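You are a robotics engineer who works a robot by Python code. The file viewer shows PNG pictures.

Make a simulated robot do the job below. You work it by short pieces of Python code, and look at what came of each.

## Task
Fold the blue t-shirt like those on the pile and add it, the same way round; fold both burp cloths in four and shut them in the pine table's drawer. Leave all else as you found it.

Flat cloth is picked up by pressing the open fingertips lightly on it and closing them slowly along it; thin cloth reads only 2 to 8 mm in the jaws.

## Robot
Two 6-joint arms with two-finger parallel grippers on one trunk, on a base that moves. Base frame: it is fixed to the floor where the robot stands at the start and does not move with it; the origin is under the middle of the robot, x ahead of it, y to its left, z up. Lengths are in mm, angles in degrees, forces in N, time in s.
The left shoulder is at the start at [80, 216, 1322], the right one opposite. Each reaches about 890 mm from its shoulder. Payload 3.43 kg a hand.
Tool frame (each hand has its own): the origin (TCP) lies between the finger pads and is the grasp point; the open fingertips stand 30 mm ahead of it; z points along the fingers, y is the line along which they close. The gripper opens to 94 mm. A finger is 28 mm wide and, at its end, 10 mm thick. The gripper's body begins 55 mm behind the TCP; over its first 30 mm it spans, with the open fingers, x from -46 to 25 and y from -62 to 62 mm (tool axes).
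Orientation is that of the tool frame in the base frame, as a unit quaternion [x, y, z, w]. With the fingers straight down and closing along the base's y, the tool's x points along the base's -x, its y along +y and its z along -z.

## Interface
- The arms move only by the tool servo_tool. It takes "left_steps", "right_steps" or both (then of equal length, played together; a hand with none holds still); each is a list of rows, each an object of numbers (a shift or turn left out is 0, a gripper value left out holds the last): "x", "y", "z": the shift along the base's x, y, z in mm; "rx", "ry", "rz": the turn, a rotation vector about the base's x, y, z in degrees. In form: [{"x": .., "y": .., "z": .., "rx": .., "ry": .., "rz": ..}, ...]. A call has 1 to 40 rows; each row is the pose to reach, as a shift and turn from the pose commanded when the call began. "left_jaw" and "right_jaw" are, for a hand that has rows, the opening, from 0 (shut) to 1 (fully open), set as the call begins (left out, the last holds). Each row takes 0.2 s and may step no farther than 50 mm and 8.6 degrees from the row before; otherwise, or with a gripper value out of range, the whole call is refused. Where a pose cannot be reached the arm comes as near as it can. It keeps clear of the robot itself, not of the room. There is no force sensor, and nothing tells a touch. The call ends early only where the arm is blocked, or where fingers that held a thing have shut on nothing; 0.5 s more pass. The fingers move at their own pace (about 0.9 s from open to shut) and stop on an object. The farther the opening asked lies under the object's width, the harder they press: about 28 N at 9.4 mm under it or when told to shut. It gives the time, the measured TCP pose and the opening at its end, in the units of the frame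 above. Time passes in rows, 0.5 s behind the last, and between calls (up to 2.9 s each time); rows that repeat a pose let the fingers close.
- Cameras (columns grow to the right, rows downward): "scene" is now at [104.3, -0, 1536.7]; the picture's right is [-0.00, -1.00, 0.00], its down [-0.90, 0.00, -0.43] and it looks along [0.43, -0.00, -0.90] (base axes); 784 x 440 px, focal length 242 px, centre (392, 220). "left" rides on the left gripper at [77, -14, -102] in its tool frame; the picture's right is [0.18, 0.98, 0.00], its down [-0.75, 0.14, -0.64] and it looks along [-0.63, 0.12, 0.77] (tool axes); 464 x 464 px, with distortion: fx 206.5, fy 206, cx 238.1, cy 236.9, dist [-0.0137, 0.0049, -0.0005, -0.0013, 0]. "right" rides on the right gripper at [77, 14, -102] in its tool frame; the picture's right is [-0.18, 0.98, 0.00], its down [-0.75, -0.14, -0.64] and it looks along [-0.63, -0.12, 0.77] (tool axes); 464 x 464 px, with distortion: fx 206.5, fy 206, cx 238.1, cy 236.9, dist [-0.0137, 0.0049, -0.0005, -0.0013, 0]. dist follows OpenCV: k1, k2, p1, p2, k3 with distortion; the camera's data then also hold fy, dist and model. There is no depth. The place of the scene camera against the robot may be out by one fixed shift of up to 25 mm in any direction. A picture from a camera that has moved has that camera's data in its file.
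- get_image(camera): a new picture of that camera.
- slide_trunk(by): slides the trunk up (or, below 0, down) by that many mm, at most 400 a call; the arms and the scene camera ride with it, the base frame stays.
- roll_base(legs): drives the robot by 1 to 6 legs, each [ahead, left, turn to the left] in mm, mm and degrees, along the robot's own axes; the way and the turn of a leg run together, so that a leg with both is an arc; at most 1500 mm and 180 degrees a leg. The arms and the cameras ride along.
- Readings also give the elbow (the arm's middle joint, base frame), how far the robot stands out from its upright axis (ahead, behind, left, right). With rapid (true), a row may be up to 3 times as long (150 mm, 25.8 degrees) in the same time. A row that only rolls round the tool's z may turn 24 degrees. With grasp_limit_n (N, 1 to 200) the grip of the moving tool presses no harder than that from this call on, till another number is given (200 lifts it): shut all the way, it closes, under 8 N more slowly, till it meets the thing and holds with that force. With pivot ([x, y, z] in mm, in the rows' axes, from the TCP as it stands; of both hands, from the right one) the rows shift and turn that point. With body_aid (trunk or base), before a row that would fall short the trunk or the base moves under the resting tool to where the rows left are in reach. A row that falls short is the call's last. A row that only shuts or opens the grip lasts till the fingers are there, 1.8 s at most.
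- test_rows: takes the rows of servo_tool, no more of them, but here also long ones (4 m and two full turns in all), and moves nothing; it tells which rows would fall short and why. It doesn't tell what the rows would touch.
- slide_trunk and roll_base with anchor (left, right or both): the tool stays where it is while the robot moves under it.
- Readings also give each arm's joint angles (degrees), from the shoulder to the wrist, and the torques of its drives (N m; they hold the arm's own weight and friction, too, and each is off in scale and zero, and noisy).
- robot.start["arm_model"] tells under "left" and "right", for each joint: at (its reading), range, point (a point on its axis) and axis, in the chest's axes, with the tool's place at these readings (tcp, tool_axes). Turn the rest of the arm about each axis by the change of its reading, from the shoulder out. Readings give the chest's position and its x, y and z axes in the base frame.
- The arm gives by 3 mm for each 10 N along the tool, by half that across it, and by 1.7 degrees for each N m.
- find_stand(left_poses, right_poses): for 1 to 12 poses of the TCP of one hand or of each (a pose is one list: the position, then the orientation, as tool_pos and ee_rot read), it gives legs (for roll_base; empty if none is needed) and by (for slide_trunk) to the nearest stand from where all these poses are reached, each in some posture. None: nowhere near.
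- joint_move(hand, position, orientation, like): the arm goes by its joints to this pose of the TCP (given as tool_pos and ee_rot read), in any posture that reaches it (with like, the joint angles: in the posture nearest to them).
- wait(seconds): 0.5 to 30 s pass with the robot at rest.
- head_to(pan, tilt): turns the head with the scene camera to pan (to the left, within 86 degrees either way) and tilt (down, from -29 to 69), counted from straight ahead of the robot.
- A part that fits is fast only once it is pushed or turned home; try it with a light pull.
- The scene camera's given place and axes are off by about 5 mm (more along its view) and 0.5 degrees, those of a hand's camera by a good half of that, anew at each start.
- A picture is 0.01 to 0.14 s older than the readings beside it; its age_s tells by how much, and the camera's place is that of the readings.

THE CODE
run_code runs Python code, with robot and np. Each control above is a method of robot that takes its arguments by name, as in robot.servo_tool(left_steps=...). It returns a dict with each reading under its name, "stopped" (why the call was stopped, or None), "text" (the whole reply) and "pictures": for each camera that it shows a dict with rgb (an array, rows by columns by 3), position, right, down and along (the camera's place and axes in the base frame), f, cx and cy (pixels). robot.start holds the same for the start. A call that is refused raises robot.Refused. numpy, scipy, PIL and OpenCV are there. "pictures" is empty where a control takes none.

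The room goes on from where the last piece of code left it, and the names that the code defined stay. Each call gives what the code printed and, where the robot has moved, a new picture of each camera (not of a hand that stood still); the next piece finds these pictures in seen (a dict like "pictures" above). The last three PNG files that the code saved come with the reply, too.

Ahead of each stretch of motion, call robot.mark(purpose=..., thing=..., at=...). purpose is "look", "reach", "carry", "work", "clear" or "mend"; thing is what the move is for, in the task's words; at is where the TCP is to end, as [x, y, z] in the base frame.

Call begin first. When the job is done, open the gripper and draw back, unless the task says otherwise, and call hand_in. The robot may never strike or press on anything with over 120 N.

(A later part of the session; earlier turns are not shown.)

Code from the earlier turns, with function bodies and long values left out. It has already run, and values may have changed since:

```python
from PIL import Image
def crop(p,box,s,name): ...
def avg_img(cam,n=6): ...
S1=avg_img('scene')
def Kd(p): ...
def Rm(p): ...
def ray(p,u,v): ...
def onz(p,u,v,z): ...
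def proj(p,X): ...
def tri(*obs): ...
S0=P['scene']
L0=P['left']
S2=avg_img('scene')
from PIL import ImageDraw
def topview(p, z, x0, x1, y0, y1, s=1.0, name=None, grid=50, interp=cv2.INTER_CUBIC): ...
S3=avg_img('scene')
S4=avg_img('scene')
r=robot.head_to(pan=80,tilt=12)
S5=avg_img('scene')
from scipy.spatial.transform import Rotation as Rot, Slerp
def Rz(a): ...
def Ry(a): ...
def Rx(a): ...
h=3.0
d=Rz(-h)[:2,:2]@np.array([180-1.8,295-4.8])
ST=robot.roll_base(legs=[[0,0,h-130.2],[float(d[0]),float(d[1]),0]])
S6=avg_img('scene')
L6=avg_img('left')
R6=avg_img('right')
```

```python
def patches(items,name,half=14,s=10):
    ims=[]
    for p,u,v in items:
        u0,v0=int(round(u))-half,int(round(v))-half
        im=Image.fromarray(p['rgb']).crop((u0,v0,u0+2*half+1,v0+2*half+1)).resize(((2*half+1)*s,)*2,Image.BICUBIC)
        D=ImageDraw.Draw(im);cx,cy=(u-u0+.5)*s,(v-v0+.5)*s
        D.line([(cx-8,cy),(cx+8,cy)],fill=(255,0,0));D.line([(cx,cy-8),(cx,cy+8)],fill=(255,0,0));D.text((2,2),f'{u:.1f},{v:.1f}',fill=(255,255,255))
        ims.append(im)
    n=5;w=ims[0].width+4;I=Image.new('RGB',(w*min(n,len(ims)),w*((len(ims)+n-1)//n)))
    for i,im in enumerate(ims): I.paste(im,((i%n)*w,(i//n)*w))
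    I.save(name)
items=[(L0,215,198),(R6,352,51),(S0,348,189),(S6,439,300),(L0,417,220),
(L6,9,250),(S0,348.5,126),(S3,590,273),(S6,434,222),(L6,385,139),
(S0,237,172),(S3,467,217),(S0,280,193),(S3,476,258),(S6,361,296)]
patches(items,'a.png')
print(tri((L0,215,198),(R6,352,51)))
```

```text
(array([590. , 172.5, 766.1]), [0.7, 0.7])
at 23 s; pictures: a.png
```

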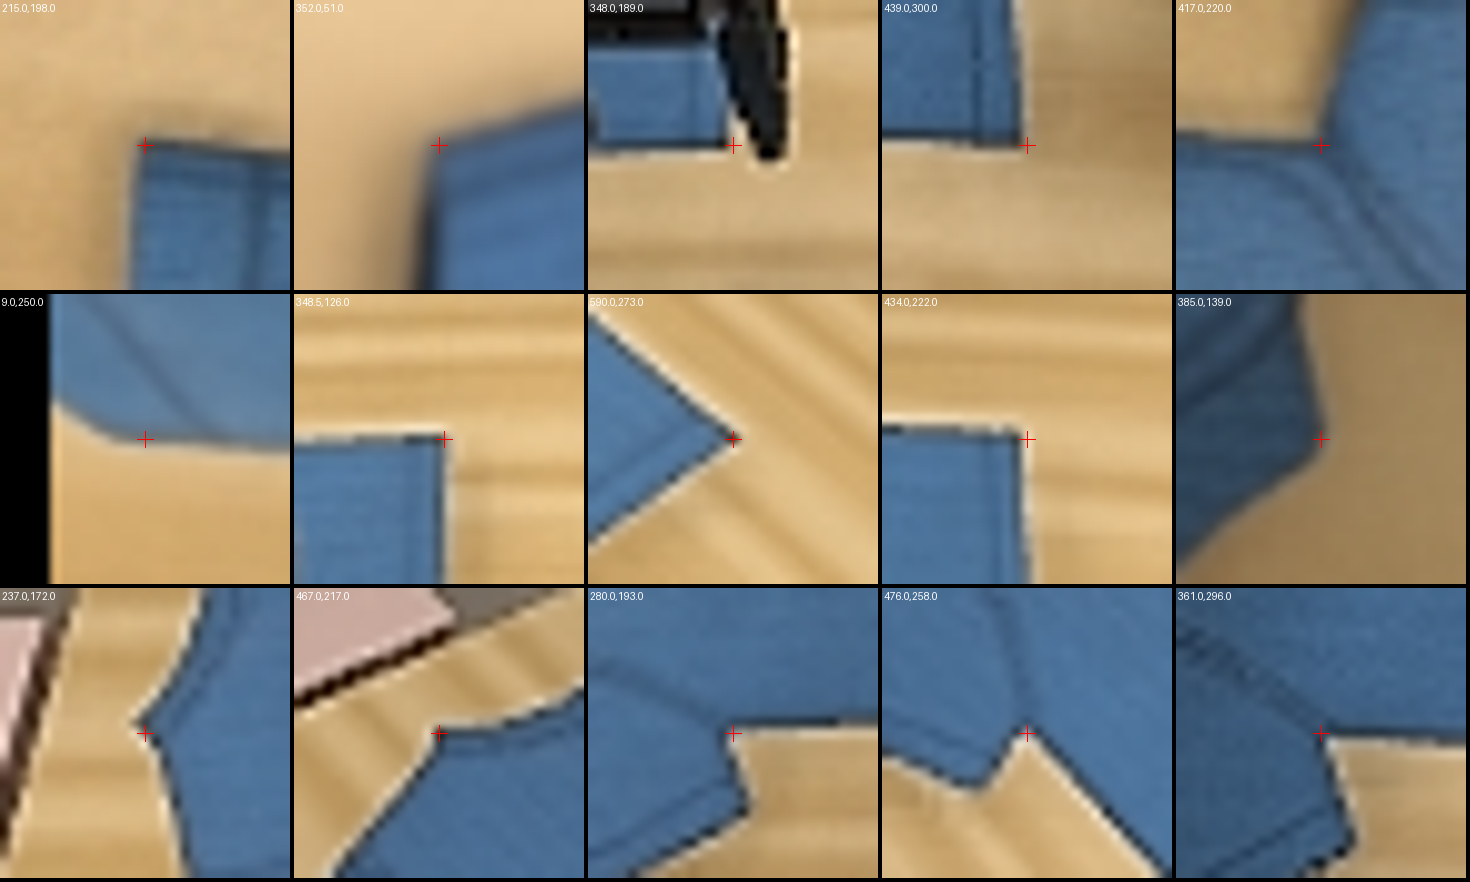

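```python
from scipy.optimize import least_squares
HEAD={id(S0):0.1,id(S1):0.1,id(S2):0.1,id(S3):49.5,id(S4):130.2,id(S6):1.2}
def corr(p,kind,cal,heading=0):
    q=dict(p);R=Rm(p)
    if kind=='scene':
        q['position']=np.array(p['position'])+Rz(heading)@cal[0:3]; dr=cal[3:6]
    else:
        o=6 if kind=='left' else 12
        q['position']=np.array(p['position'])+cal[o:o+3]@R; dr=cal[o+3:o+6]
    R2=Rot.from_rotvec(np.radians(dr)).as_matrix()@R
    q['right'],q['down'],q['along']=R2; return q
OBS=[ # name,pic,kind,heading,u,v
('hn',L0,'left',0,214.3,197.3),('hn',R6,'right',0,351.3,50.5),('hn',S0,'scene',.1,347.5,189.3),('hn',S6,'scene',1.2,438.7,300.2),
('an',L0,'left',0,416.8,219.2),('an',S0,'scene',.1,279.4,192.5),('an',S3,'scene',49.5,475.9,257.3),('an',S6,'scene',1.2,361.2,296.5),
('hf',L6,'left',0,5.8,250.0),('hf',S0,'scene',.1,348.4,125.6),('hf',S3,'scene',49.5,590.7,272.9),('hf',S6,'scene',1.2,433.3,221.3),
('cn',L6,'left',0,385.2,140.6),('cn',S0,'scene',.1,235.8,170.9),('cn',S3,'scene',49.5,467,216.6)]
names=['hn','an','hf','cn']
def res(x):
    cal=x[:18];z=x[18];pts=x[19:].reshape(-1,2);r=[]
    for n,p,k,h,u,v in OBS:
        X=np.r_[pts[names.index(n)],z]; r+=list((proj(corr(p,k,cal,h),X)[0]-[u,v])/0.6)
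    sig=np.array([13]*3+[.4]*3+[2]*3+[.25]*3+[2]*3+[.25]*3)
    return np.r_[r,cal/sig]
x0=np.r_[np.zeros(18),765,590,172,580,420,920,190,680,620]
so=least_squares(res,x0);CAL=so.x[:18]
np.set_printoptions(precision=2,suppress=True)
print(so.x[:18].reshape(-1,3),so.x[18],so.x[19:].reshape(-1,2));print(so.fun[:30]*.6)
print('sd',np.sqrt(np.diag(np.linalg.inv(so.jac.T@so.jac)))[18:])
ZS=so.x[18]
topview(corr(S6,'scene',CAL,1.2),ZS,400,1100,-250,720,1.5,'a.png')
topview(corr(S0,'scene',CAL,.1),ZS,400,1100,-250,720,1.5,'b.png')
```

```text
[[-21.3   -5.85  13.42]
 [  0.02   0.33   0.15]
 [  0.23   1.07   0.89]
 [  0.11  -0.11   0.03]
 [ -0.65   0.68   0.98]
 [  0.06   0.05   0.01]] 764.4910187623668 [[591.36 172.09]
 [574.79 431.05]
 [923.14 192.24]
 [680.03 627.73]]
[ 0.04 -0.04 -0.04  0.04 -0.36 -0.14  0.13  0.28 -0.01  0.28 -0.3   0.22
 -0.29  0.08  0.45  0.25  0.11  0.12  0.55  0.33 -0.08 -0.34  0.25  0.39
 -0.09 -0.17 -0.13 -0.6  -0.11 -0.48]
sd [2.28 1.5  1.6  1.79 2.44 2.28 2.16 1.57 2.05]
at 23 s; pictures: a.png, b.png
```

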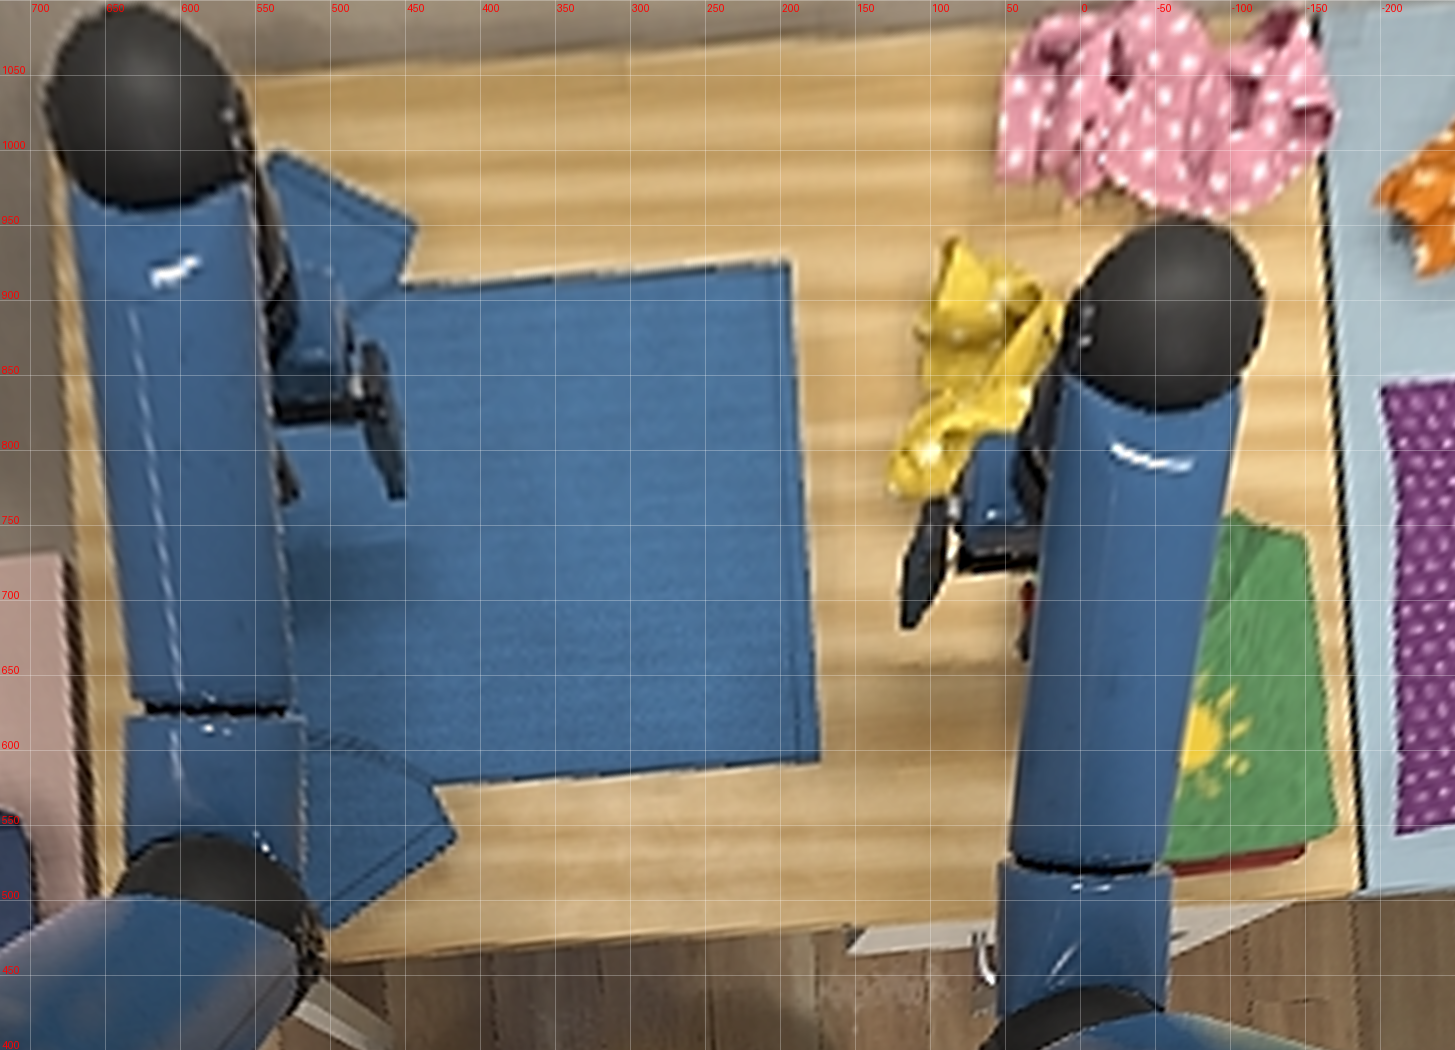

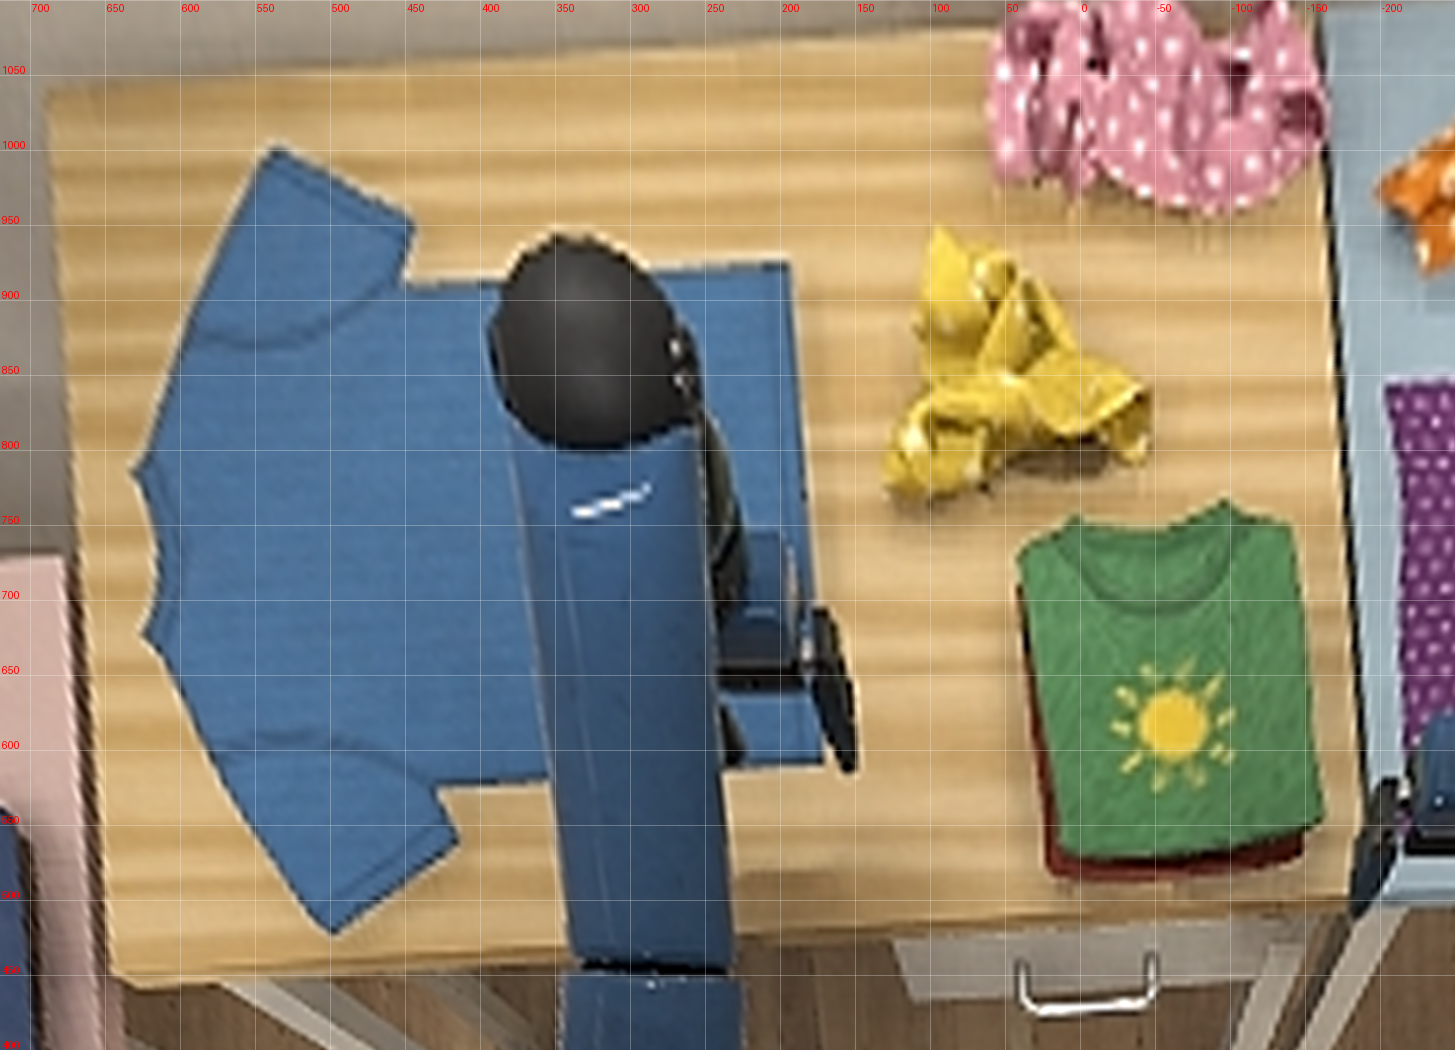

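```python
AM=robot.start['arm_model']
def fk(hand,q):
    m=AM[hand];R=np.eye(3);t=np.zeros(3);pts=[]
    for i in range(7):
        p=np.array(m['point'][i]);pts.append(R@p+t)
        a=np.array(m['axis'][i])
        if np.linalg.norm(a)<.5: continue
        Ri=Rot.from_rotvec(a/np.linalg.norm(a)*np.radians(q[i]-m['at'][i])).as_matrix()
        t=t+R@(p-Ri@p);R=R@Ri
    return R@np.array(m['tcp'])+t,R@np.array(m['tool_axes']).T,pts
def chest(st): return np.array(st['chest position']),np.array(st['chest axes']).T
def ik(hand,pos,R,ch,q0=None):
    c,C=ch;p=C.T@(np.array(pos)-c);Rc=C.T@R
    idx=[0,1,3,4,5,6];m=AM[hand]
    lo=np.array([m['range'][i][0] for i in idx]);hi=np.array([m['range'][i][1] for i in idx])
    q0=np.array(m['at'] if q0 is None else q0,float)
    def f(x):
        q=np.zeros(7);q[idx]=x;P_,R_,_=fk(hand,q)
        return np.r_[P_-p,200*Rot.from_matrix(R_@Rc.T).as_rotvec()]
    s=least_squares(f,np.clip(q0[idx],lo+.1,hi-.1),bounds=(lo,hi),xtol=1e-5,ftol=1e-5)
    q=np.zeros(7);q[idx]=s.x;pts=[C@x+c for x in fk(hand,q)[2]]
    return q,np.linalg.norm(s.fun),pts
RD=np.diag([-1.,1,-1])
def ori(yaw=0,lean=0,leandir=0):
    # yaw about z from the default; then the fingers lean by `lean` toward the azimuth leandir
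    ax=np.array([np.sin(np.radians(leandir)),-np.cos(np.radians(leandir)),0])
    return Rot.from_rotvec(ax*np.radians(lean)).as_matrix()@Rz(yaw)@RD
def tcp(tip,R): return np.array(tip,float)-30*R[:,2]
def meas(h,st=None):
    st=st or ST; return np.array(st[h+'_tool_pos'],float),Rot.from_quat(st[h+'_ee_rot']).as_matrix()
CMD={}
def sync():
    for h in('left','right'): CMD[h]=meas(h)
sync()
def tipof(h):
    p,R=meas(h);return p+30*R[:,2]
def cmdtip(h):
    p,R=CMD[h];return p+30*R[:,2],R
def rows_from(h,poses,base=None):
    p0,R0_=base or CMD[h];out=[]
    for p,R in poses:
        d=p-p0;rv=np.degrees(Rot.from_matrix(R@R0_.T).as_rotvec())
        out.append(dict(x=float(d[0]),y=float(d[1]),z=float(d[2]),rx=float(rv[0]),ry=float(rv[1]),rz=float(rv[2])))
    return out
from scipy.interpolate import PchipInterpolator
def ease(t,a=.25,b=.25):
    v=1/(1-a/2-b/2);t=np.asarray(t,float)
    return np.where(t<a,v*t*t/(2*max(a,1e-9)),np.where(t>1-b,1-v*(1-t)**2/(2*max(b,1e-9)),v*(t-a/2)))
def plan(L=None,R=None,v=40,w=7.5,n=None,a=.2,b=.25,start=None):
    # L,R: lists of (tip,Rmat) way points (equal length); gives lists of (tcp,R) rows, in step
    W={h:[(start[h] if start else cmdtip(h))]+[(np.array(p,float),M) for p,M in x] for h,x in(('left',L),('right',R)) if x is not None}
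    k=len(next(iter(W.values())));seg=np.zeros(k-1)
    for x in W.values():
        for i in range(k-1):
            seg[i]=max(seg[i],np.linalg.norm(tcp(*x[i+1])-tcp(*x[i]))/v,np.linalg.norm(x[i+1][0]-x[i][0])/v,np.degrees(Rot.from_matrix(x[i+1][1]@x[i][1].T).magnitude())/w,1e-3)
    s=np.r_[0,np.cumsum(seg)];N=n or max(1,int(np.ceil(s[-1]/(1-a/2-b/2))))
    while True:
        ts=np.clip(ease(np.arange(1,N+1)/N,a,b)*s[-1],0,s[-1]);out={};ok=True
        for h,x in W.items():
            P_=PchipInterpolator(s,np.array([p for p,_ in x]))(ts) if k>2 else x[0][0]+np.outer(ts/s[-1],x[1][0]-x[0][0])
            Ms=Slerp(s,Rot.from_matrix([M for _,M in x]))(ts).as_matrix()
            out[h]=[(tcp(p,M),M) for p,M in zip(P_,Ms)]
            pr=(tcp(*x[0]),x[0][1])
            for o in out[h]:
                if np.linalg.norm(o[0]-pr[0])>49 or np.degrees(Rot.from_matrix(o[1]@pr[1].T).magnitude())>8.5: ok=False
                pr=o
        if ok: return out
        N+=1
def cat(*ps): return {h:sum([p[h] for p in ps],[]) for h in ps[0]}
def endof(p): return {h:(x[-1][0]+30*x[-1][1][:,2],x[-1][1]) for h,x in p.items()}
def brief():
    np.set_printoptions(precision=1,suppress=True)
    print('t',ST['time_s'],'stopped',ST['stopped'],'chest',ST['chest position'])
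    for h in('left','right'):
        print(' ',h,'tip',tipof(h),'cmd',cmdtip(h)[0],'w',ST[h+'_gripper_width'],'q',ST[h+'_joint angles'],'tq',ST[h+'_joint torques'],'elbow',ST[h+'_elbow'])
def go(p,lj=None,rj=None,quiet=False,**kw):
    global ST
    N=len(next(iter(p.values())))
    for i in range(0,N,40):
        a={h+'_steps':rows_from(h,x[i:i+40]) for h,x in p.items()}
        if lj is not None: a['left_jaw']=float(lj/94)
        if rj is not None: a['right_jaw']=float(rj/94)
        ST=robot.servo_tool(**a,**kw)
        if ST['stopped']:
            print(ST['text']);sync();break
        for h,x in p.items(): CMD[h]=x[i:i+40][-1]
    if not quiet: brief()
    return ST
def hold(hs,n=1): return {h:[CMD[h]]*n for h in hs}
def test(p):
    r=robot.test_rows(**{h+'_steps':rows_from(h,x[:40]) for h,x in p.items()});print(r['text'])
def check(p,ch=None,every=2):
    ch=ch or chest(ST)
    for h,x in p.items():
        q=ST[h+'_joint angles']
        for i,(P_,M) in enumerate(x):
            q,e,pts=ik(h,P_,M,ch,q)
            if i%every==0 or i==len(x)-1 or e>1: print(h,i,np.round(P_),'q',np.round(q),'err',round(e,1),'elbow',np.round(pts[3]))
O=np.array([757.3,182.2]);TH=3.5
def uv(u,v,z): return np.r_[O+Rz(TH)[:2,:2]@np.array([u,v]),z]
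def touv(X): return Rz(-TH)[:2,:2]@(np.array(X)[:2]-O)
def cam(kind,n=4):
    p=avg_img(kind,n); return corr(p,kind,CAL,ST['robot x, y, heading'][2])
ZT=761
for h in('left','right'):
    print(h,ik(h,*meas(h),chest(ST),ST[h+'_joint angles'])[:2])
S0c=corr(S0,'scene',CAL,.1);S3c=corr(S3,'scene',CAL,49.5);S6c=corr(S6,'scene',CAL,1.2);R6c=corr(R6,'right',CAL)
print('sun',tri((S0c,408.1,183.6),(R6c,42,124),(S3c,602.5,390.5)))
# near cuff pinch and near hem pinch
cuff=np.array([478,500])*.58+np.array([538,414])*.42;nn=np.array([.82,.572])
gL=cuff+nn*28; gR=uv(-166+28,17,0)[:2]
print(gL,touv(gL),gR)
p1=plan(L=[(np.r_[gL+[30,0],ZT+55],ori(-45)),(np.r_[gL,ZT+22],ori(-55))],R=[(np.r_[gR+[8,-15],ZT+50],ori(76)),(np.r_[gR,ZT+22],ori(93.5))])
print(len(p1['left']));test(p1);check(p1,every=4)
```

```text
left (array([  -2.81,   20.09,    0.  ,   92.74,    0.08, -112.86,    2.83]), np.float64(1.022306462358314e-08))
right (array([   0.62,    7.63,    0.  ,  107.  ,   -0.21, -114.89,   -0.7 ]), np.float64(1.8245239644708293e-13))
sun (array([596.87, -60.73, 792.02]), [1.4, 1.8, 1.0])
[526.16 479.9 ] [-212.53  311.25] [618.52 190.74]
16
left hand would fall short: row 5, 6, 7, 8, 9 (row 5: joint 5 at its end (1 is at the shoulder); short by 20.0 mm and 5.0 degrees; another posture of the arm reaches the last pose; with body_aid the robot looks for a place from which the rows are in reach)
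left 0 [728. 493. 877.] q [  -3.   20.    0.   94.    0. -113.    2.] err 0.0 elbow [422. 502. 992.]
left 3 [683. 488. 875.] q [  -4.   12.    0.  103.    0. -115.   -7.] err 2.8 elbow [379. 502. 975.]
left 4 [664. 486. 873.] q [  -4.    9.    0.  107.   -0. -115.  -12.] err 4.9 elbow [360. 502. 969.]
left 5 [646. 484. 871.] q [  -5.    6.    0.  110.   -0. -115.  -16.] err 5.9 elbow [342. 502. 965.]
left 6 [629. 483. 867.] q [  -5.    3.    0.  113.   -0. -115.  -20.] err 6.0 elbow [324. 503. 961.]
left 7 [612. 482. 864.] q [  -5.    1.    0.  115.   -0. -115.  -24.] err 5.2 elbow [308. 504. 959.]
left 8 [596. 481. 860.] q [  -6.   -2.    0.  118.   -0. -115.  -28.] err 3.6 elbow [292. 505. 958.]
left 9 [580. 480. 855.] q [  -6.   -4.    0.  119.   -0. -115.  -33.] err 1.4 elbow [278. 506. 957.]
left 12 [540. 480. 832.] q [  -7.  -11.    0.  122.   -0. -111.  -45.] err 0.0 elbow [231. 510. 958.]
left 15 [526. 480. 813.] q [  -7.  -14.    0.  121.   -0. -107.  -49.] err 0.0 elbow [213. 512. 961.]
right 0 [662.  80. 861.] q [   0.    8.    0.  107.   -0. -115.   -2.] err 0.0 elbow [359.  77. 968.]
right 4 [650. 117. 859.] q [  -5.    6.    0.  109.   -0. -115.  -20.] err 0.0 elbow [348.  84. 965.]
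right 8 [636. 155. 850.] q [ -11.    4.    0.  109.    0. -113.  -44.] err 0.0 elbow [337.  89. 963.]
right 12 [622. 184. 829.] q [ -16.    3.    0.  107.    0. -110.  -68.] err 0.0 elbow [325.  91. 962.]
right 15 [619. 191. 813.] q [ -17.    2.    0.  105.    0. -107.  -75.] err 0.0 elbow [320.  91. 961.]
at 23 s; pictures: scene
```

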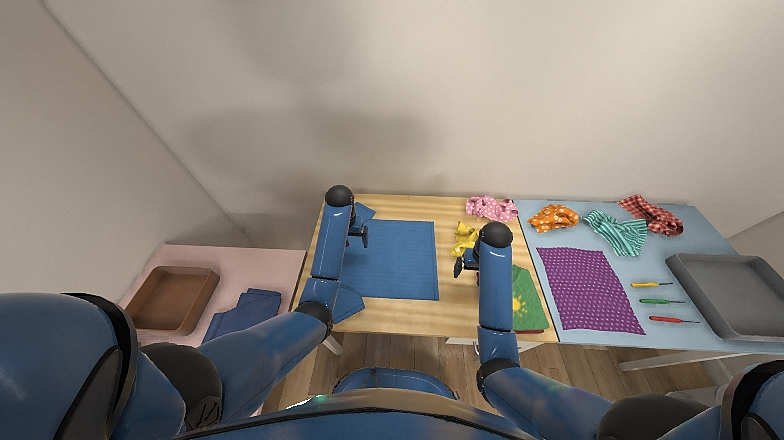

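```python
p1=plan(L=[(np.r_[(gL+[731,493])/2,ZT+52],ori(-27)),(np.r_[gL,ZT+22],ori(-55))],R=[(np.r_[(gR+[662,78])/2,ZT+52],ori(47)),(np.r_[gR,ZT+22],ori(93.5))])
test(p1)
robot.mark(purpose="reach", thing="blue t-shirt", at=[526,480,791])
go(p1,lj=45,rj=45)
L7=cam('left');R7=cam('right');S7=cam('scene')
topview(L7,ZS,420,720,350,650,3,'a.png',grid=20)
topview(R7,ZS,480,780,80,380,3,'b.png',grid=20)
```

```text
every row is in reach
t 26.1 stopped None chest [188.5, 286.9, 1321.5]
  left tip [525.1 477.3 784.3] cmd [526.2 479.9 783. ] w 44.9 q [-7.0, -14.2, 0.0, 121.3, 0.0, -106.9, -49.1] tq [0.66, 3.98, 0.03, 5.68, 0.06, -0.01, 0.04] elbow [211.0, 510.0, 961.0]
  right tip [616.6 187.9 783. ] cmd [618.5 190.7 783. ] w 44.9 q [-17.3, 2.0, 0.0, 105.0, 0.1, -107.3, -74.9] tq [-0.16, 9.29, 0.1, 6.7, 0.0, 0.0, 0.01] elbow [320.0, 89.0, 961.0]
at 26 s; pictures: scene, right, left, a.png, b.png
```

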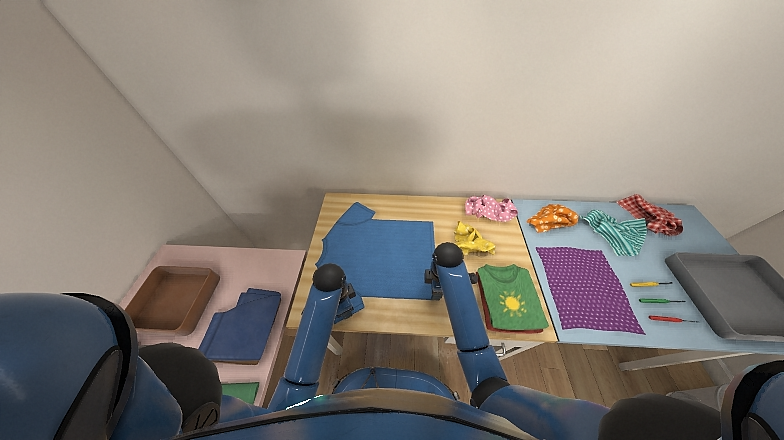

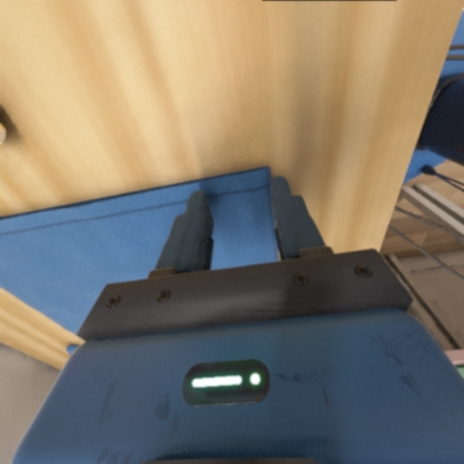

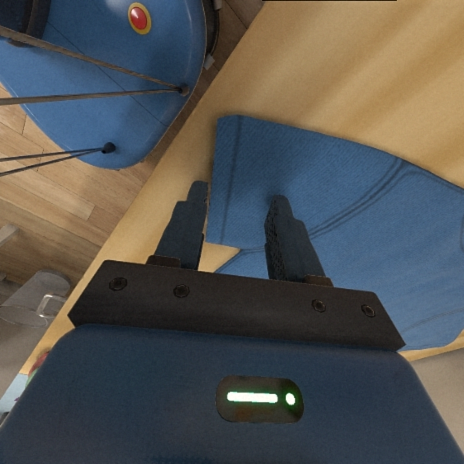

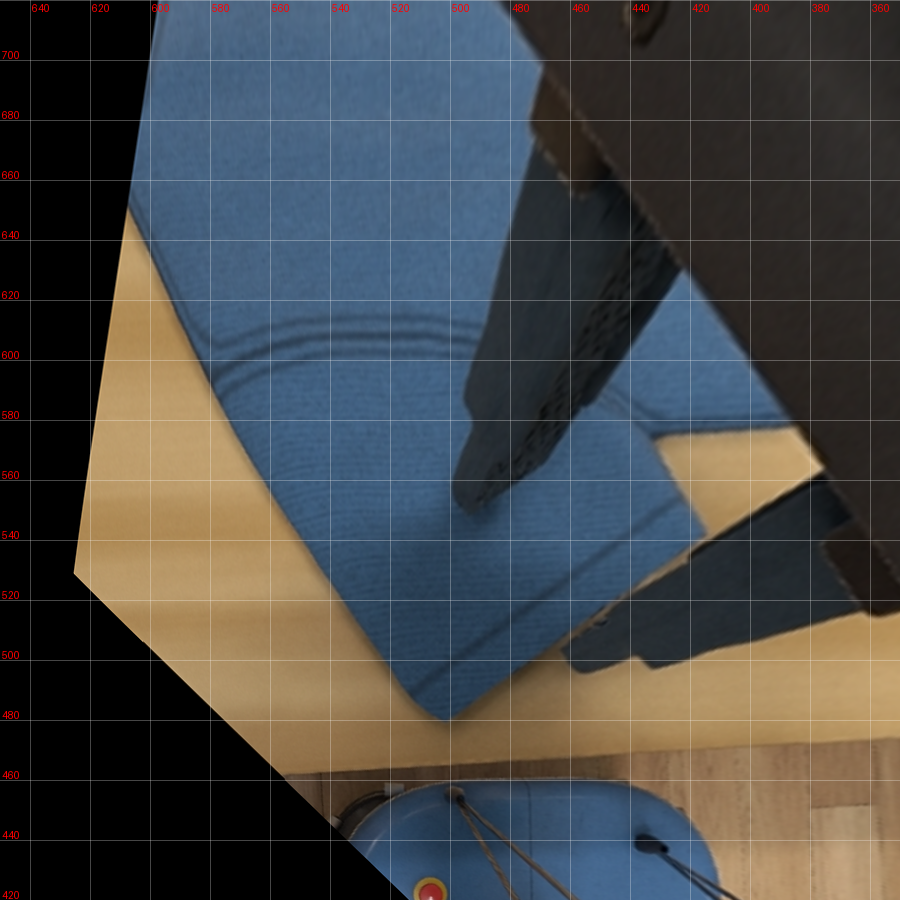

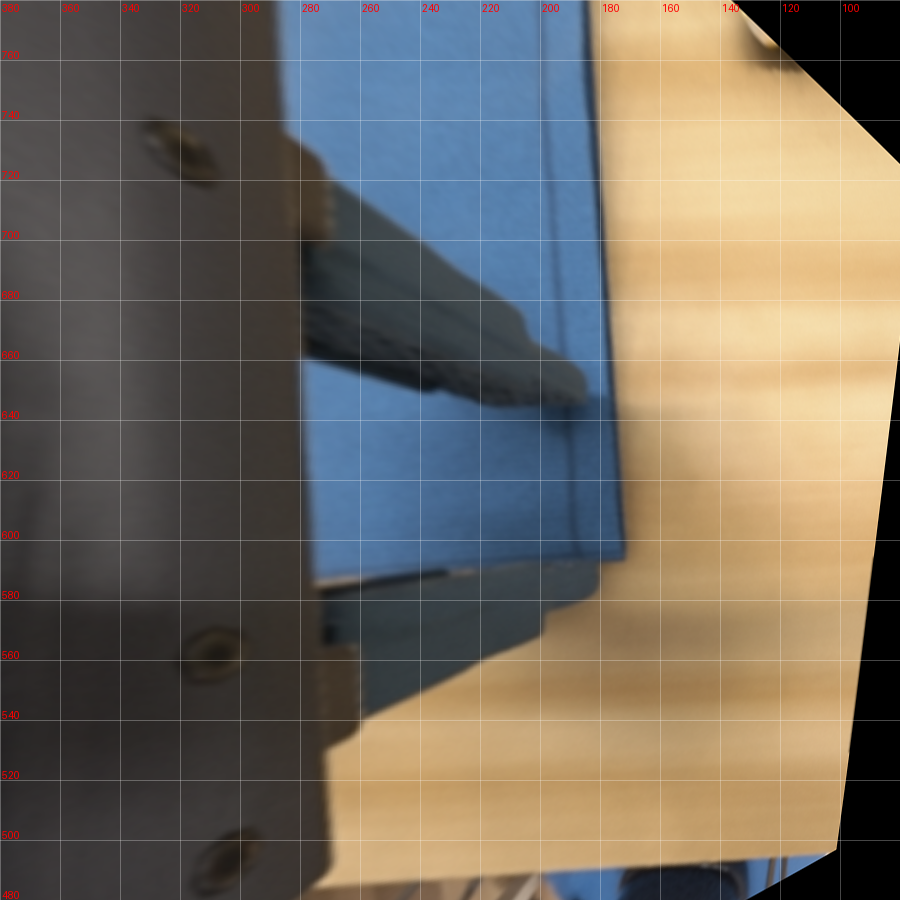

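```python
sync()
L7r=avg_img('left',4);R7r=avg_img('right',4);S7r=avg_img('scene',4)
items=[(R7r,270,167),(L7r,214,271),(L7r,205.5,241),(S0,282,201.5),(S3,473,263),(S6,364,306),(S7r,433.3,221.3),(S7r,361,296.5),(L0,423,196),(S7r,364,306)]
patches(items,'a.png')
crop(L7r,(150,130,350,300),5,'b.png')
```

```text
at 26 s; pictures: a.png, b.png
```

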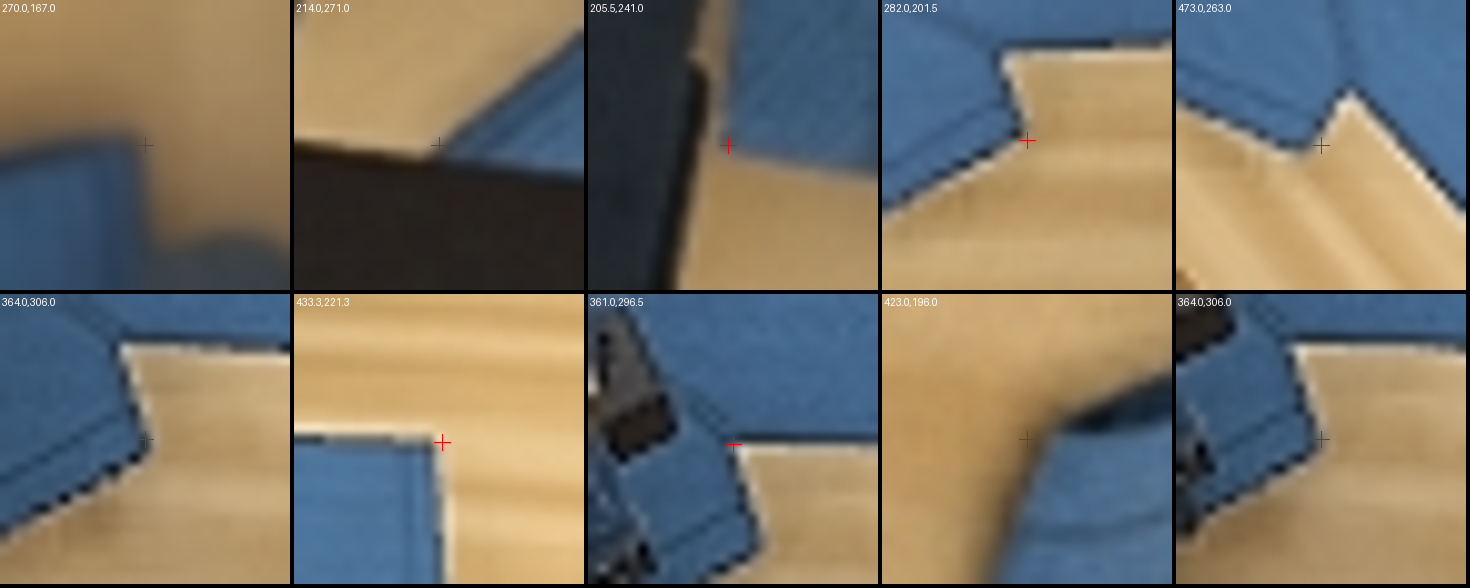

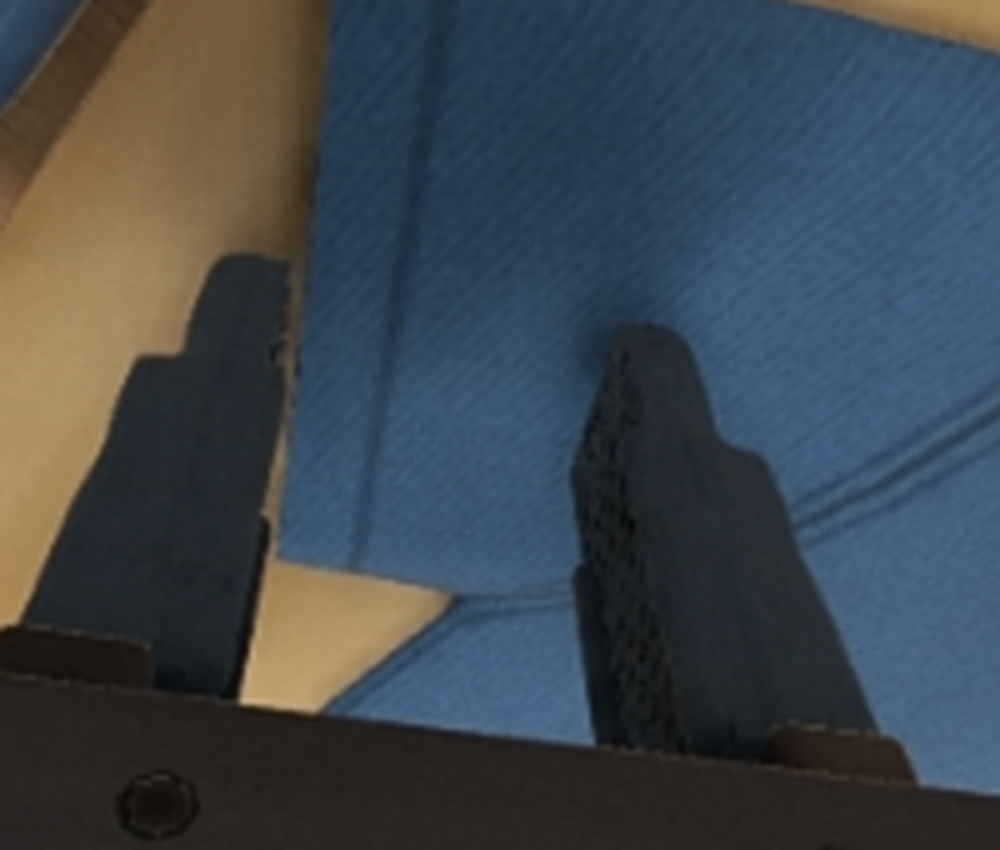

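```python
OBS+=[('hn',R7r,'right',0,269.2,165.7),('an',L7r,'left',0,240.5,248.9),('cc',L7r,'left',0,204.8,241.3),('cc',S0,'scene',.1,282,201.7),('cc',S6,'scene',1.2,364.5,307.2),('cc',S3,'scene',49.5,471.2,264.3),('cc',S7r,'scene',1.2,364,307.3),('hf',S7r,'scene',1.2,432.5,220.8),('an',S7r,'scene',1.2,361.1,296.5)]
names=['hn','an','hf','cn','cc']
so=least_squares(res,np.r_[so.x,538,414]);CAL=so.x[:18]
np.set_printoptions(precision=2,suppress=True)
print(so.x[:18].reshape(-1,3),so.x[18],so.x[19:].reshape(-1,2));print(so.fun[:-18]*.6)
print('sd',np.sqrt(np.diag(np.linalg.inv(so.jac.T@so.jac)))[18:])
ZS=so.x[18]
# fingertips in the hand pictures
for h,p in(('left',L7r),('right',R7r)):
    P_,M=meas(h);q=corr(p,h,CAL)
    pts=[P_+M@np.array([x,y,30]) for x in(14,-14) for y in(-22.5,22.5)]
    print(h,proj(q,pts))
```

```text
[[-19.55  -6.82  15.58]
 [  0.1    0.37   0.11]
 [  0.37   1.73   1.2 ]
 [  0.17  -0.15   0.13]
 [  0.1    1.2    1.74]
 [  0.12   0.04   0.01]] 764.6529223584583 [[592.54 172.47]
 [575.03 431.28]
 [925.27 192.37]
 [680.71 628.02]
 [542.29 414.  ]]
[-0.    0.08 -0.11  0.08 -0.49 -0.05 -0.16  0.22 -0.02  0.11 -0.31  0.56
 -0.49  0.2   0.31  0.5   0.16  0.21  0.47  0.26  0.02 -0.43  0.1   0.22
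 -0.09 -0.11 -0.07 -0.33 -0.19 -0.44  0.12  0.    0.25  0.43 -0.22 -0.44
 -0.13 -1.22  0.29  0.12  0.21 -0.32  0.26 -0.24  0.37  0.69 -0.1   0.28]
sd [1.8  0.5  0.74 0.78 0.92 1.61 1.52 0.96 1.06 0.86 0.96]
left [[210.52 176.5 ]
 [275.3  188.25]
 [206.59 211.28]
 [264.43 220.53]]
right [[204.12 187.97]
 [269.03 176.74]
 [214.44 220.32]
 [272.32 211.42]]
at 26 s; pictures: none, as the robot has not moved
```

```python
gL=np.array([479,501])*.58+np.array([542,414])*.42+np.array([.81,.587])*28
gR=np.array([592.5,172.5])+Rz(TH)[:2,:2]@np.array([28,16])
print(gL,gR)
p=plan(L=[(np.r_[gL,768],ori(-54.5)),(np.r_[gL,761.5],ori(-54.5))],R=[(np.r_[gR,768],ori(93.5)),(np.r_[gR,761.5],ori(93.5))],v=8,b=.6)
go(p)
```

```text
[528.14 480.9 ] [619.47 190.18]
t 27.6 stopped None chest [188.1, 286.7, 1321.6]
  left tip [527.9 481.1 762.8] cmd [528.1 480.9 761.5] w 44.9 q [-6.0, -14.3, 0.0, 117.4, 0.1, -103.0, -49.5] tq [1.49, 2.15, 0.06, 4.95, -0.24, -0.13, 0.02] elbow [211.0, 509.0, 961.0]
  right tip [620.  190.2 762.4] cmd [619.5 190.2 761.5] w 44.9 q [-17.6, 1.8, 0.0, 101.4, -0.1, -103.1, -74.7] tq [-0.34, 8.37, 0.05, 6.39, -0.04, -0.06, 0.01] elbow [319.0, 88.0, 961.0]
at 28 s; pictures: scene, right, left
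```

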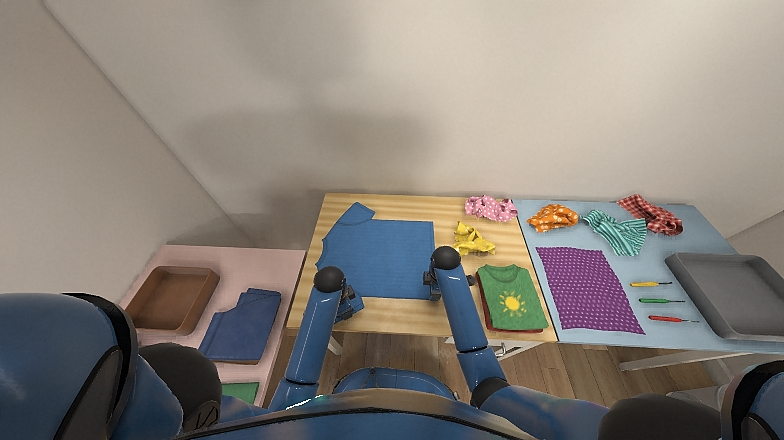

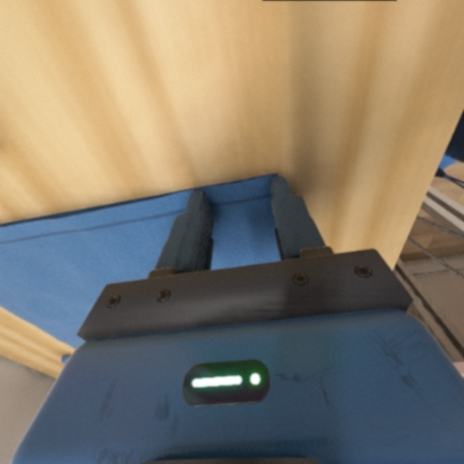

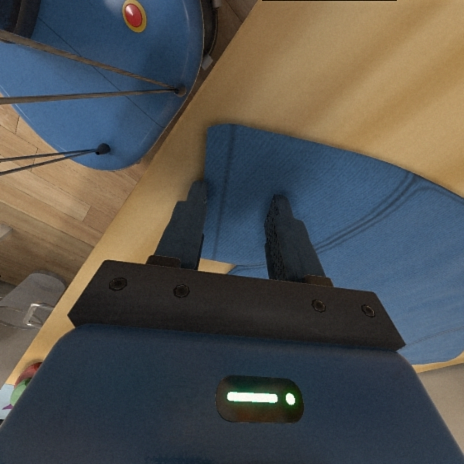

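```python
p=plan(L=[(np.r_[gL,760.7],ori(-54.5))],R=[(np.r_[gR,760.3],ori(93.5))],n=1)
p={h:x*5 for h,x in p.items()}
go(p,lj=0,rj=0,grasp_limit_n=25)
def handpics(name='a.png',hs=('left','right'),box=(120,100,360,300),s=3):
    ims=[]
    for h in hs:
        im=Image.fromarray(avg_img(h,3)['rgb']).crop(box);ims.append(im.resize((im.width*s,im.height*s),Image.LANCZOS))
    I=Image.new('RGB',(sum(i.width for i in ims),ims[0].height));x=0
    for i in ims: I.paste(i,(x,0));x+=i.width
    I.save(name)
handpics()
```

```text
t 29.2 stopped None chest [187.6, 286.8, 1321.6]
  left tip [528.  480.7 762.7] cmd [528.1 480.9 760.7] w 3.9 q [-6.2, -14.0, 0.0, 117.2, 0.0, -103.3, -49.3] tq [0.71, 2.63, 0.66, 3.82, 0.1, -0.09, 0.01] elbow [212.0, 509.0, 961.0]
  right tip [619.7 190.4 762.3] cmd [619.5 190.2 760.3] w 3.5 q [-17.4, 1.7, 0.0, 101.5, 0.2, -102.9, -74.8] tq [0.33, 8.01, 0.14, 5.7, 0.05, 0.3, -0.04] elbow [318.0, 88.0, 961.0]
at 30 s; pictures: scene, right, left, a.png
```

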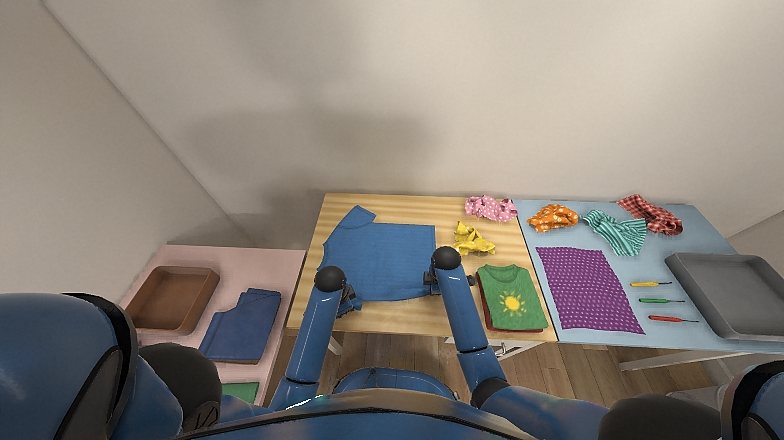

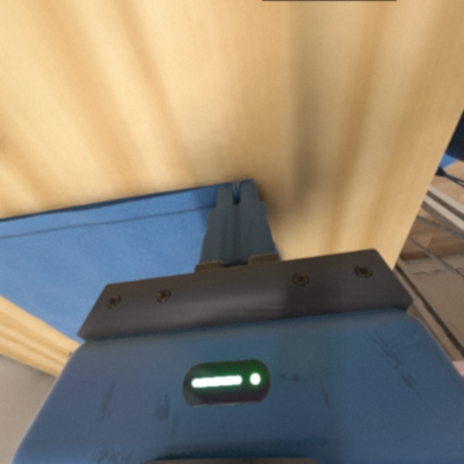

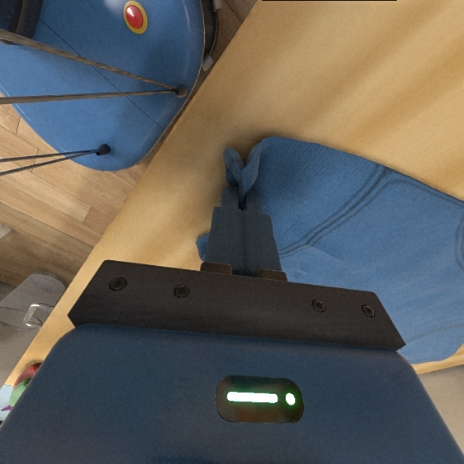

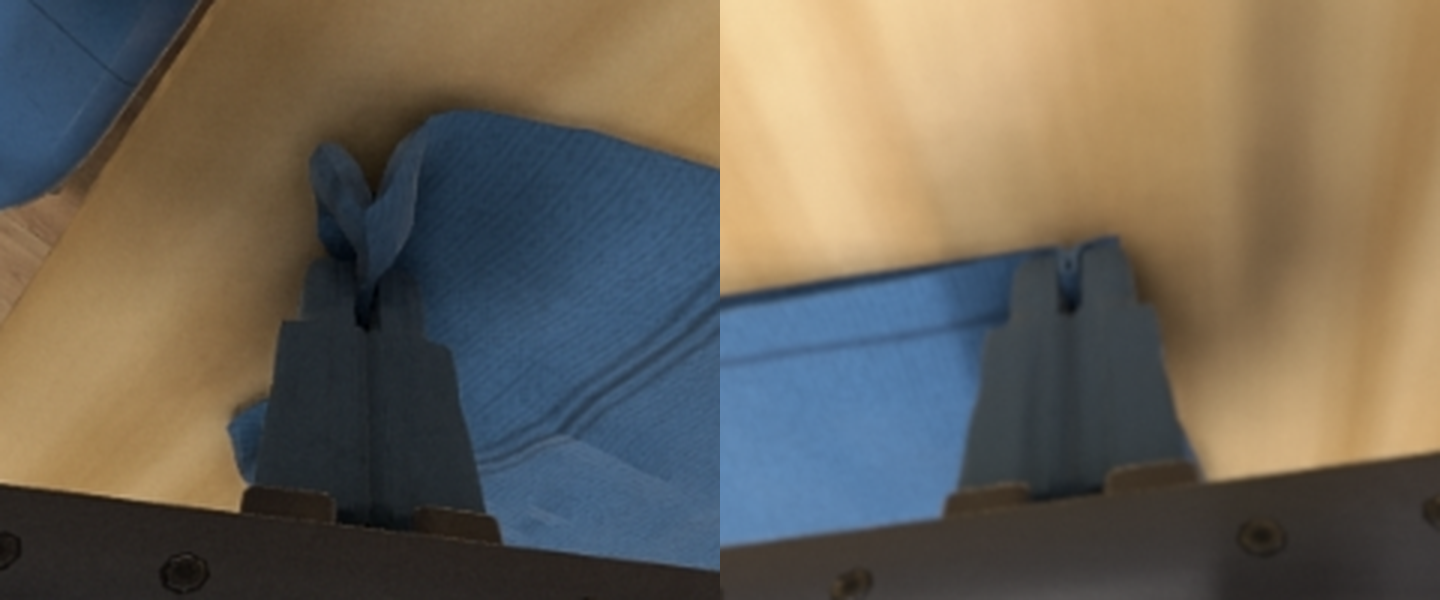

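```python
S8=cam('scene')
topview(S8,ZS,420,1060,100,700,2,'a.png',grid=50)
```

```text
at 30 s; pictures: a.png
```

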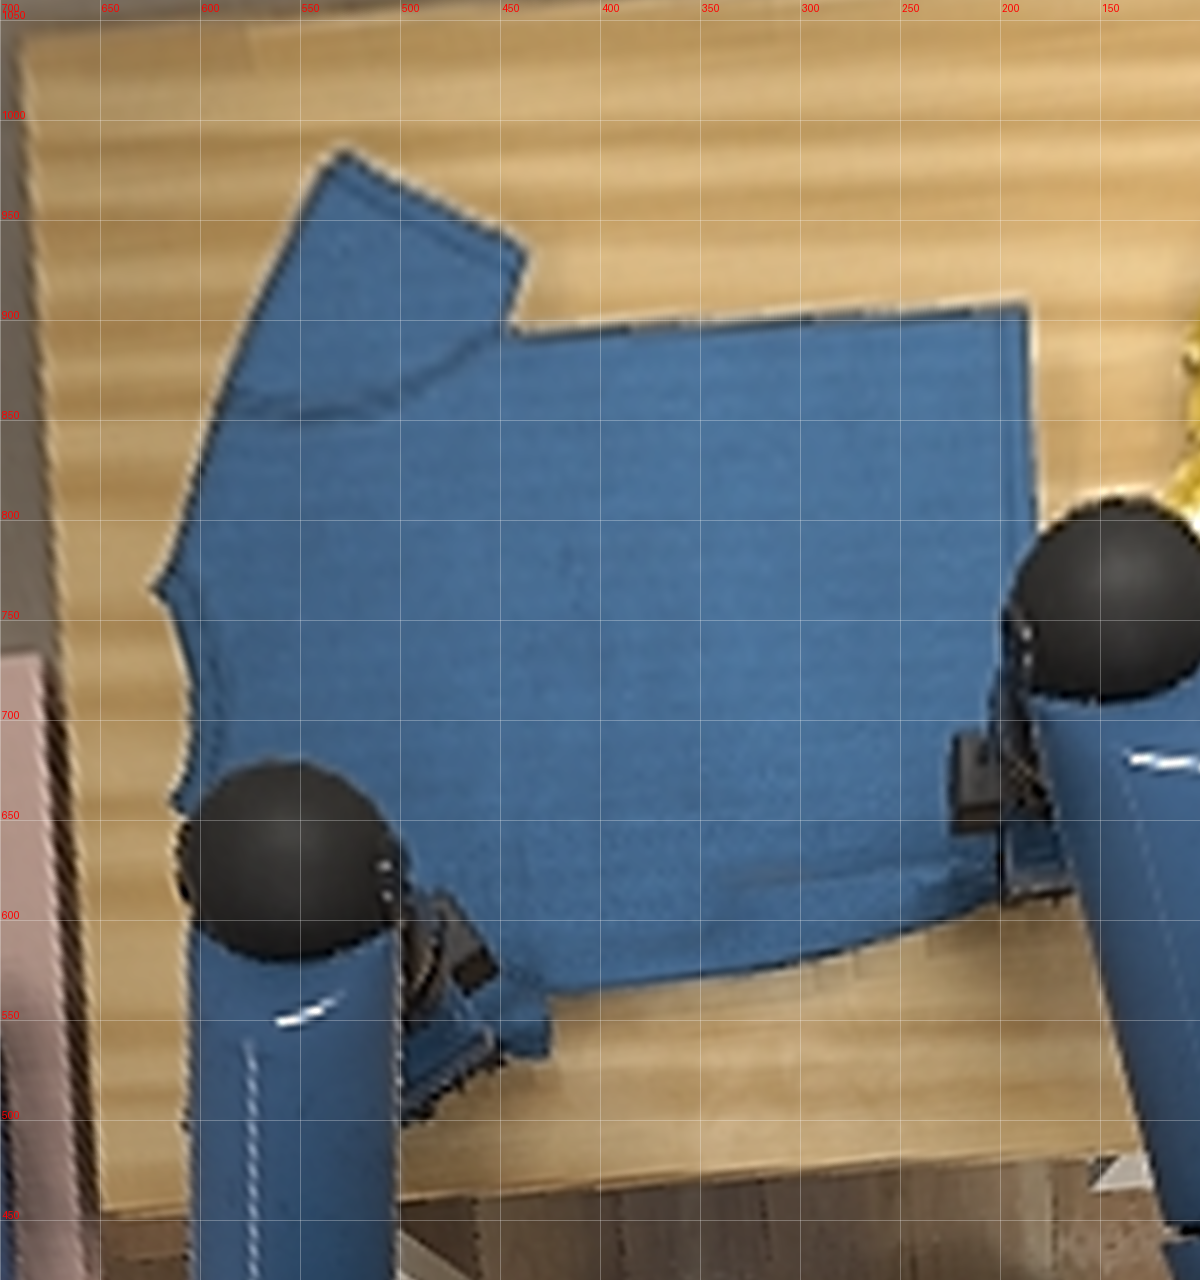

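```python
O=np.array([757.3-18,182.2-6])
print(touv(cmdtip('left')[0]),touv(cmdtip('right')[0]))
vL=touv(cmdtip('left')[0])[1];vR=touv(cmdtip('right')[0])[1]
uL=touv(cmdtip('left')[0])[0];uR=touv(cmdtip('right')[0])[0]
ZT=762
D=80
p=plan(L=[(uv(uL-15,vL,ZT+14),ori(-54.5)),(uv(uL-D-2,vL,ZT+28),ori(-54.5)),(uv(-86-D-68,vL,ZT+76),ori(-68,8)),(uv(-86-D-2,vL,ZT+105),ori(-86.5,16))],
       R=[(uv(uR-15,vR,ZT+12),ori(93.5)),(uv(uR-D-2,vR,ZT+22),ori(93.5)),(uv(-86-D-20,vR,ZT+38),ori(93.5)),(uv(-86-D,vR,ZT+48),ori(93.5))],v=28)
test(p);check(p,every=3)
```

```text
[-192.2  317. ] [-118.8   21.3]
every row is in reach
left 0 [524. 481. 796.] q [  -6.  -15.    0.  118.    0. -104.  -49.] err 0.0 elbow [208. 509. 962.]
left 3 [451. 476. 817.] q [ -10.  -26.    0.  130.    0. -104.  -46.] err 0.0 elbow [137. 523. 981.]
left 6 [486. 479. 870.] q [  -9.  -23.    0.  138.   -1. -106.  -62.] err 0.0 elbow [154. 519. 975.]
left 9 [539. 482. 895.] q [  -7.  -17.    0.  137.   -2. -105.  -80.] err 0.0 elbow [193. 511. 964.]
left 10 [544. 482. 896.] q [  -7.  -16.    0.  137.   -2. -105.  -82.] err 0.0 elbow [196. 511. 964.]
right 0 [616. 190. 795.] q [ -18.    1.    0.  102.    0. -104.  -75.] err 0.0 elbow [315.  88. 960.]
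right 3 [542. 185. 812.] q [ -21.   -9.    0.  116.    0. -107.  -71.] err 0.0 elbow [252.  65. 958.]
right 6 [554. 186. 831.] q [ -21.   -7.    0.  118.    0. -111.  -72.] err 0.0 elbow [266.  70. 958.]
right 9 [571. 187. 840.] q [ -20.   -4.    0.  116.    0. -112.  -73.] err 0.0 elbow [284.  77. 958.]
right 10 [572. 187. 840.] q [ -20.   -4.    0.  116.    0. -112.  -73.] err 0.0 elbow [285.  78. 958.]
at 30 s; pictures: scene
```

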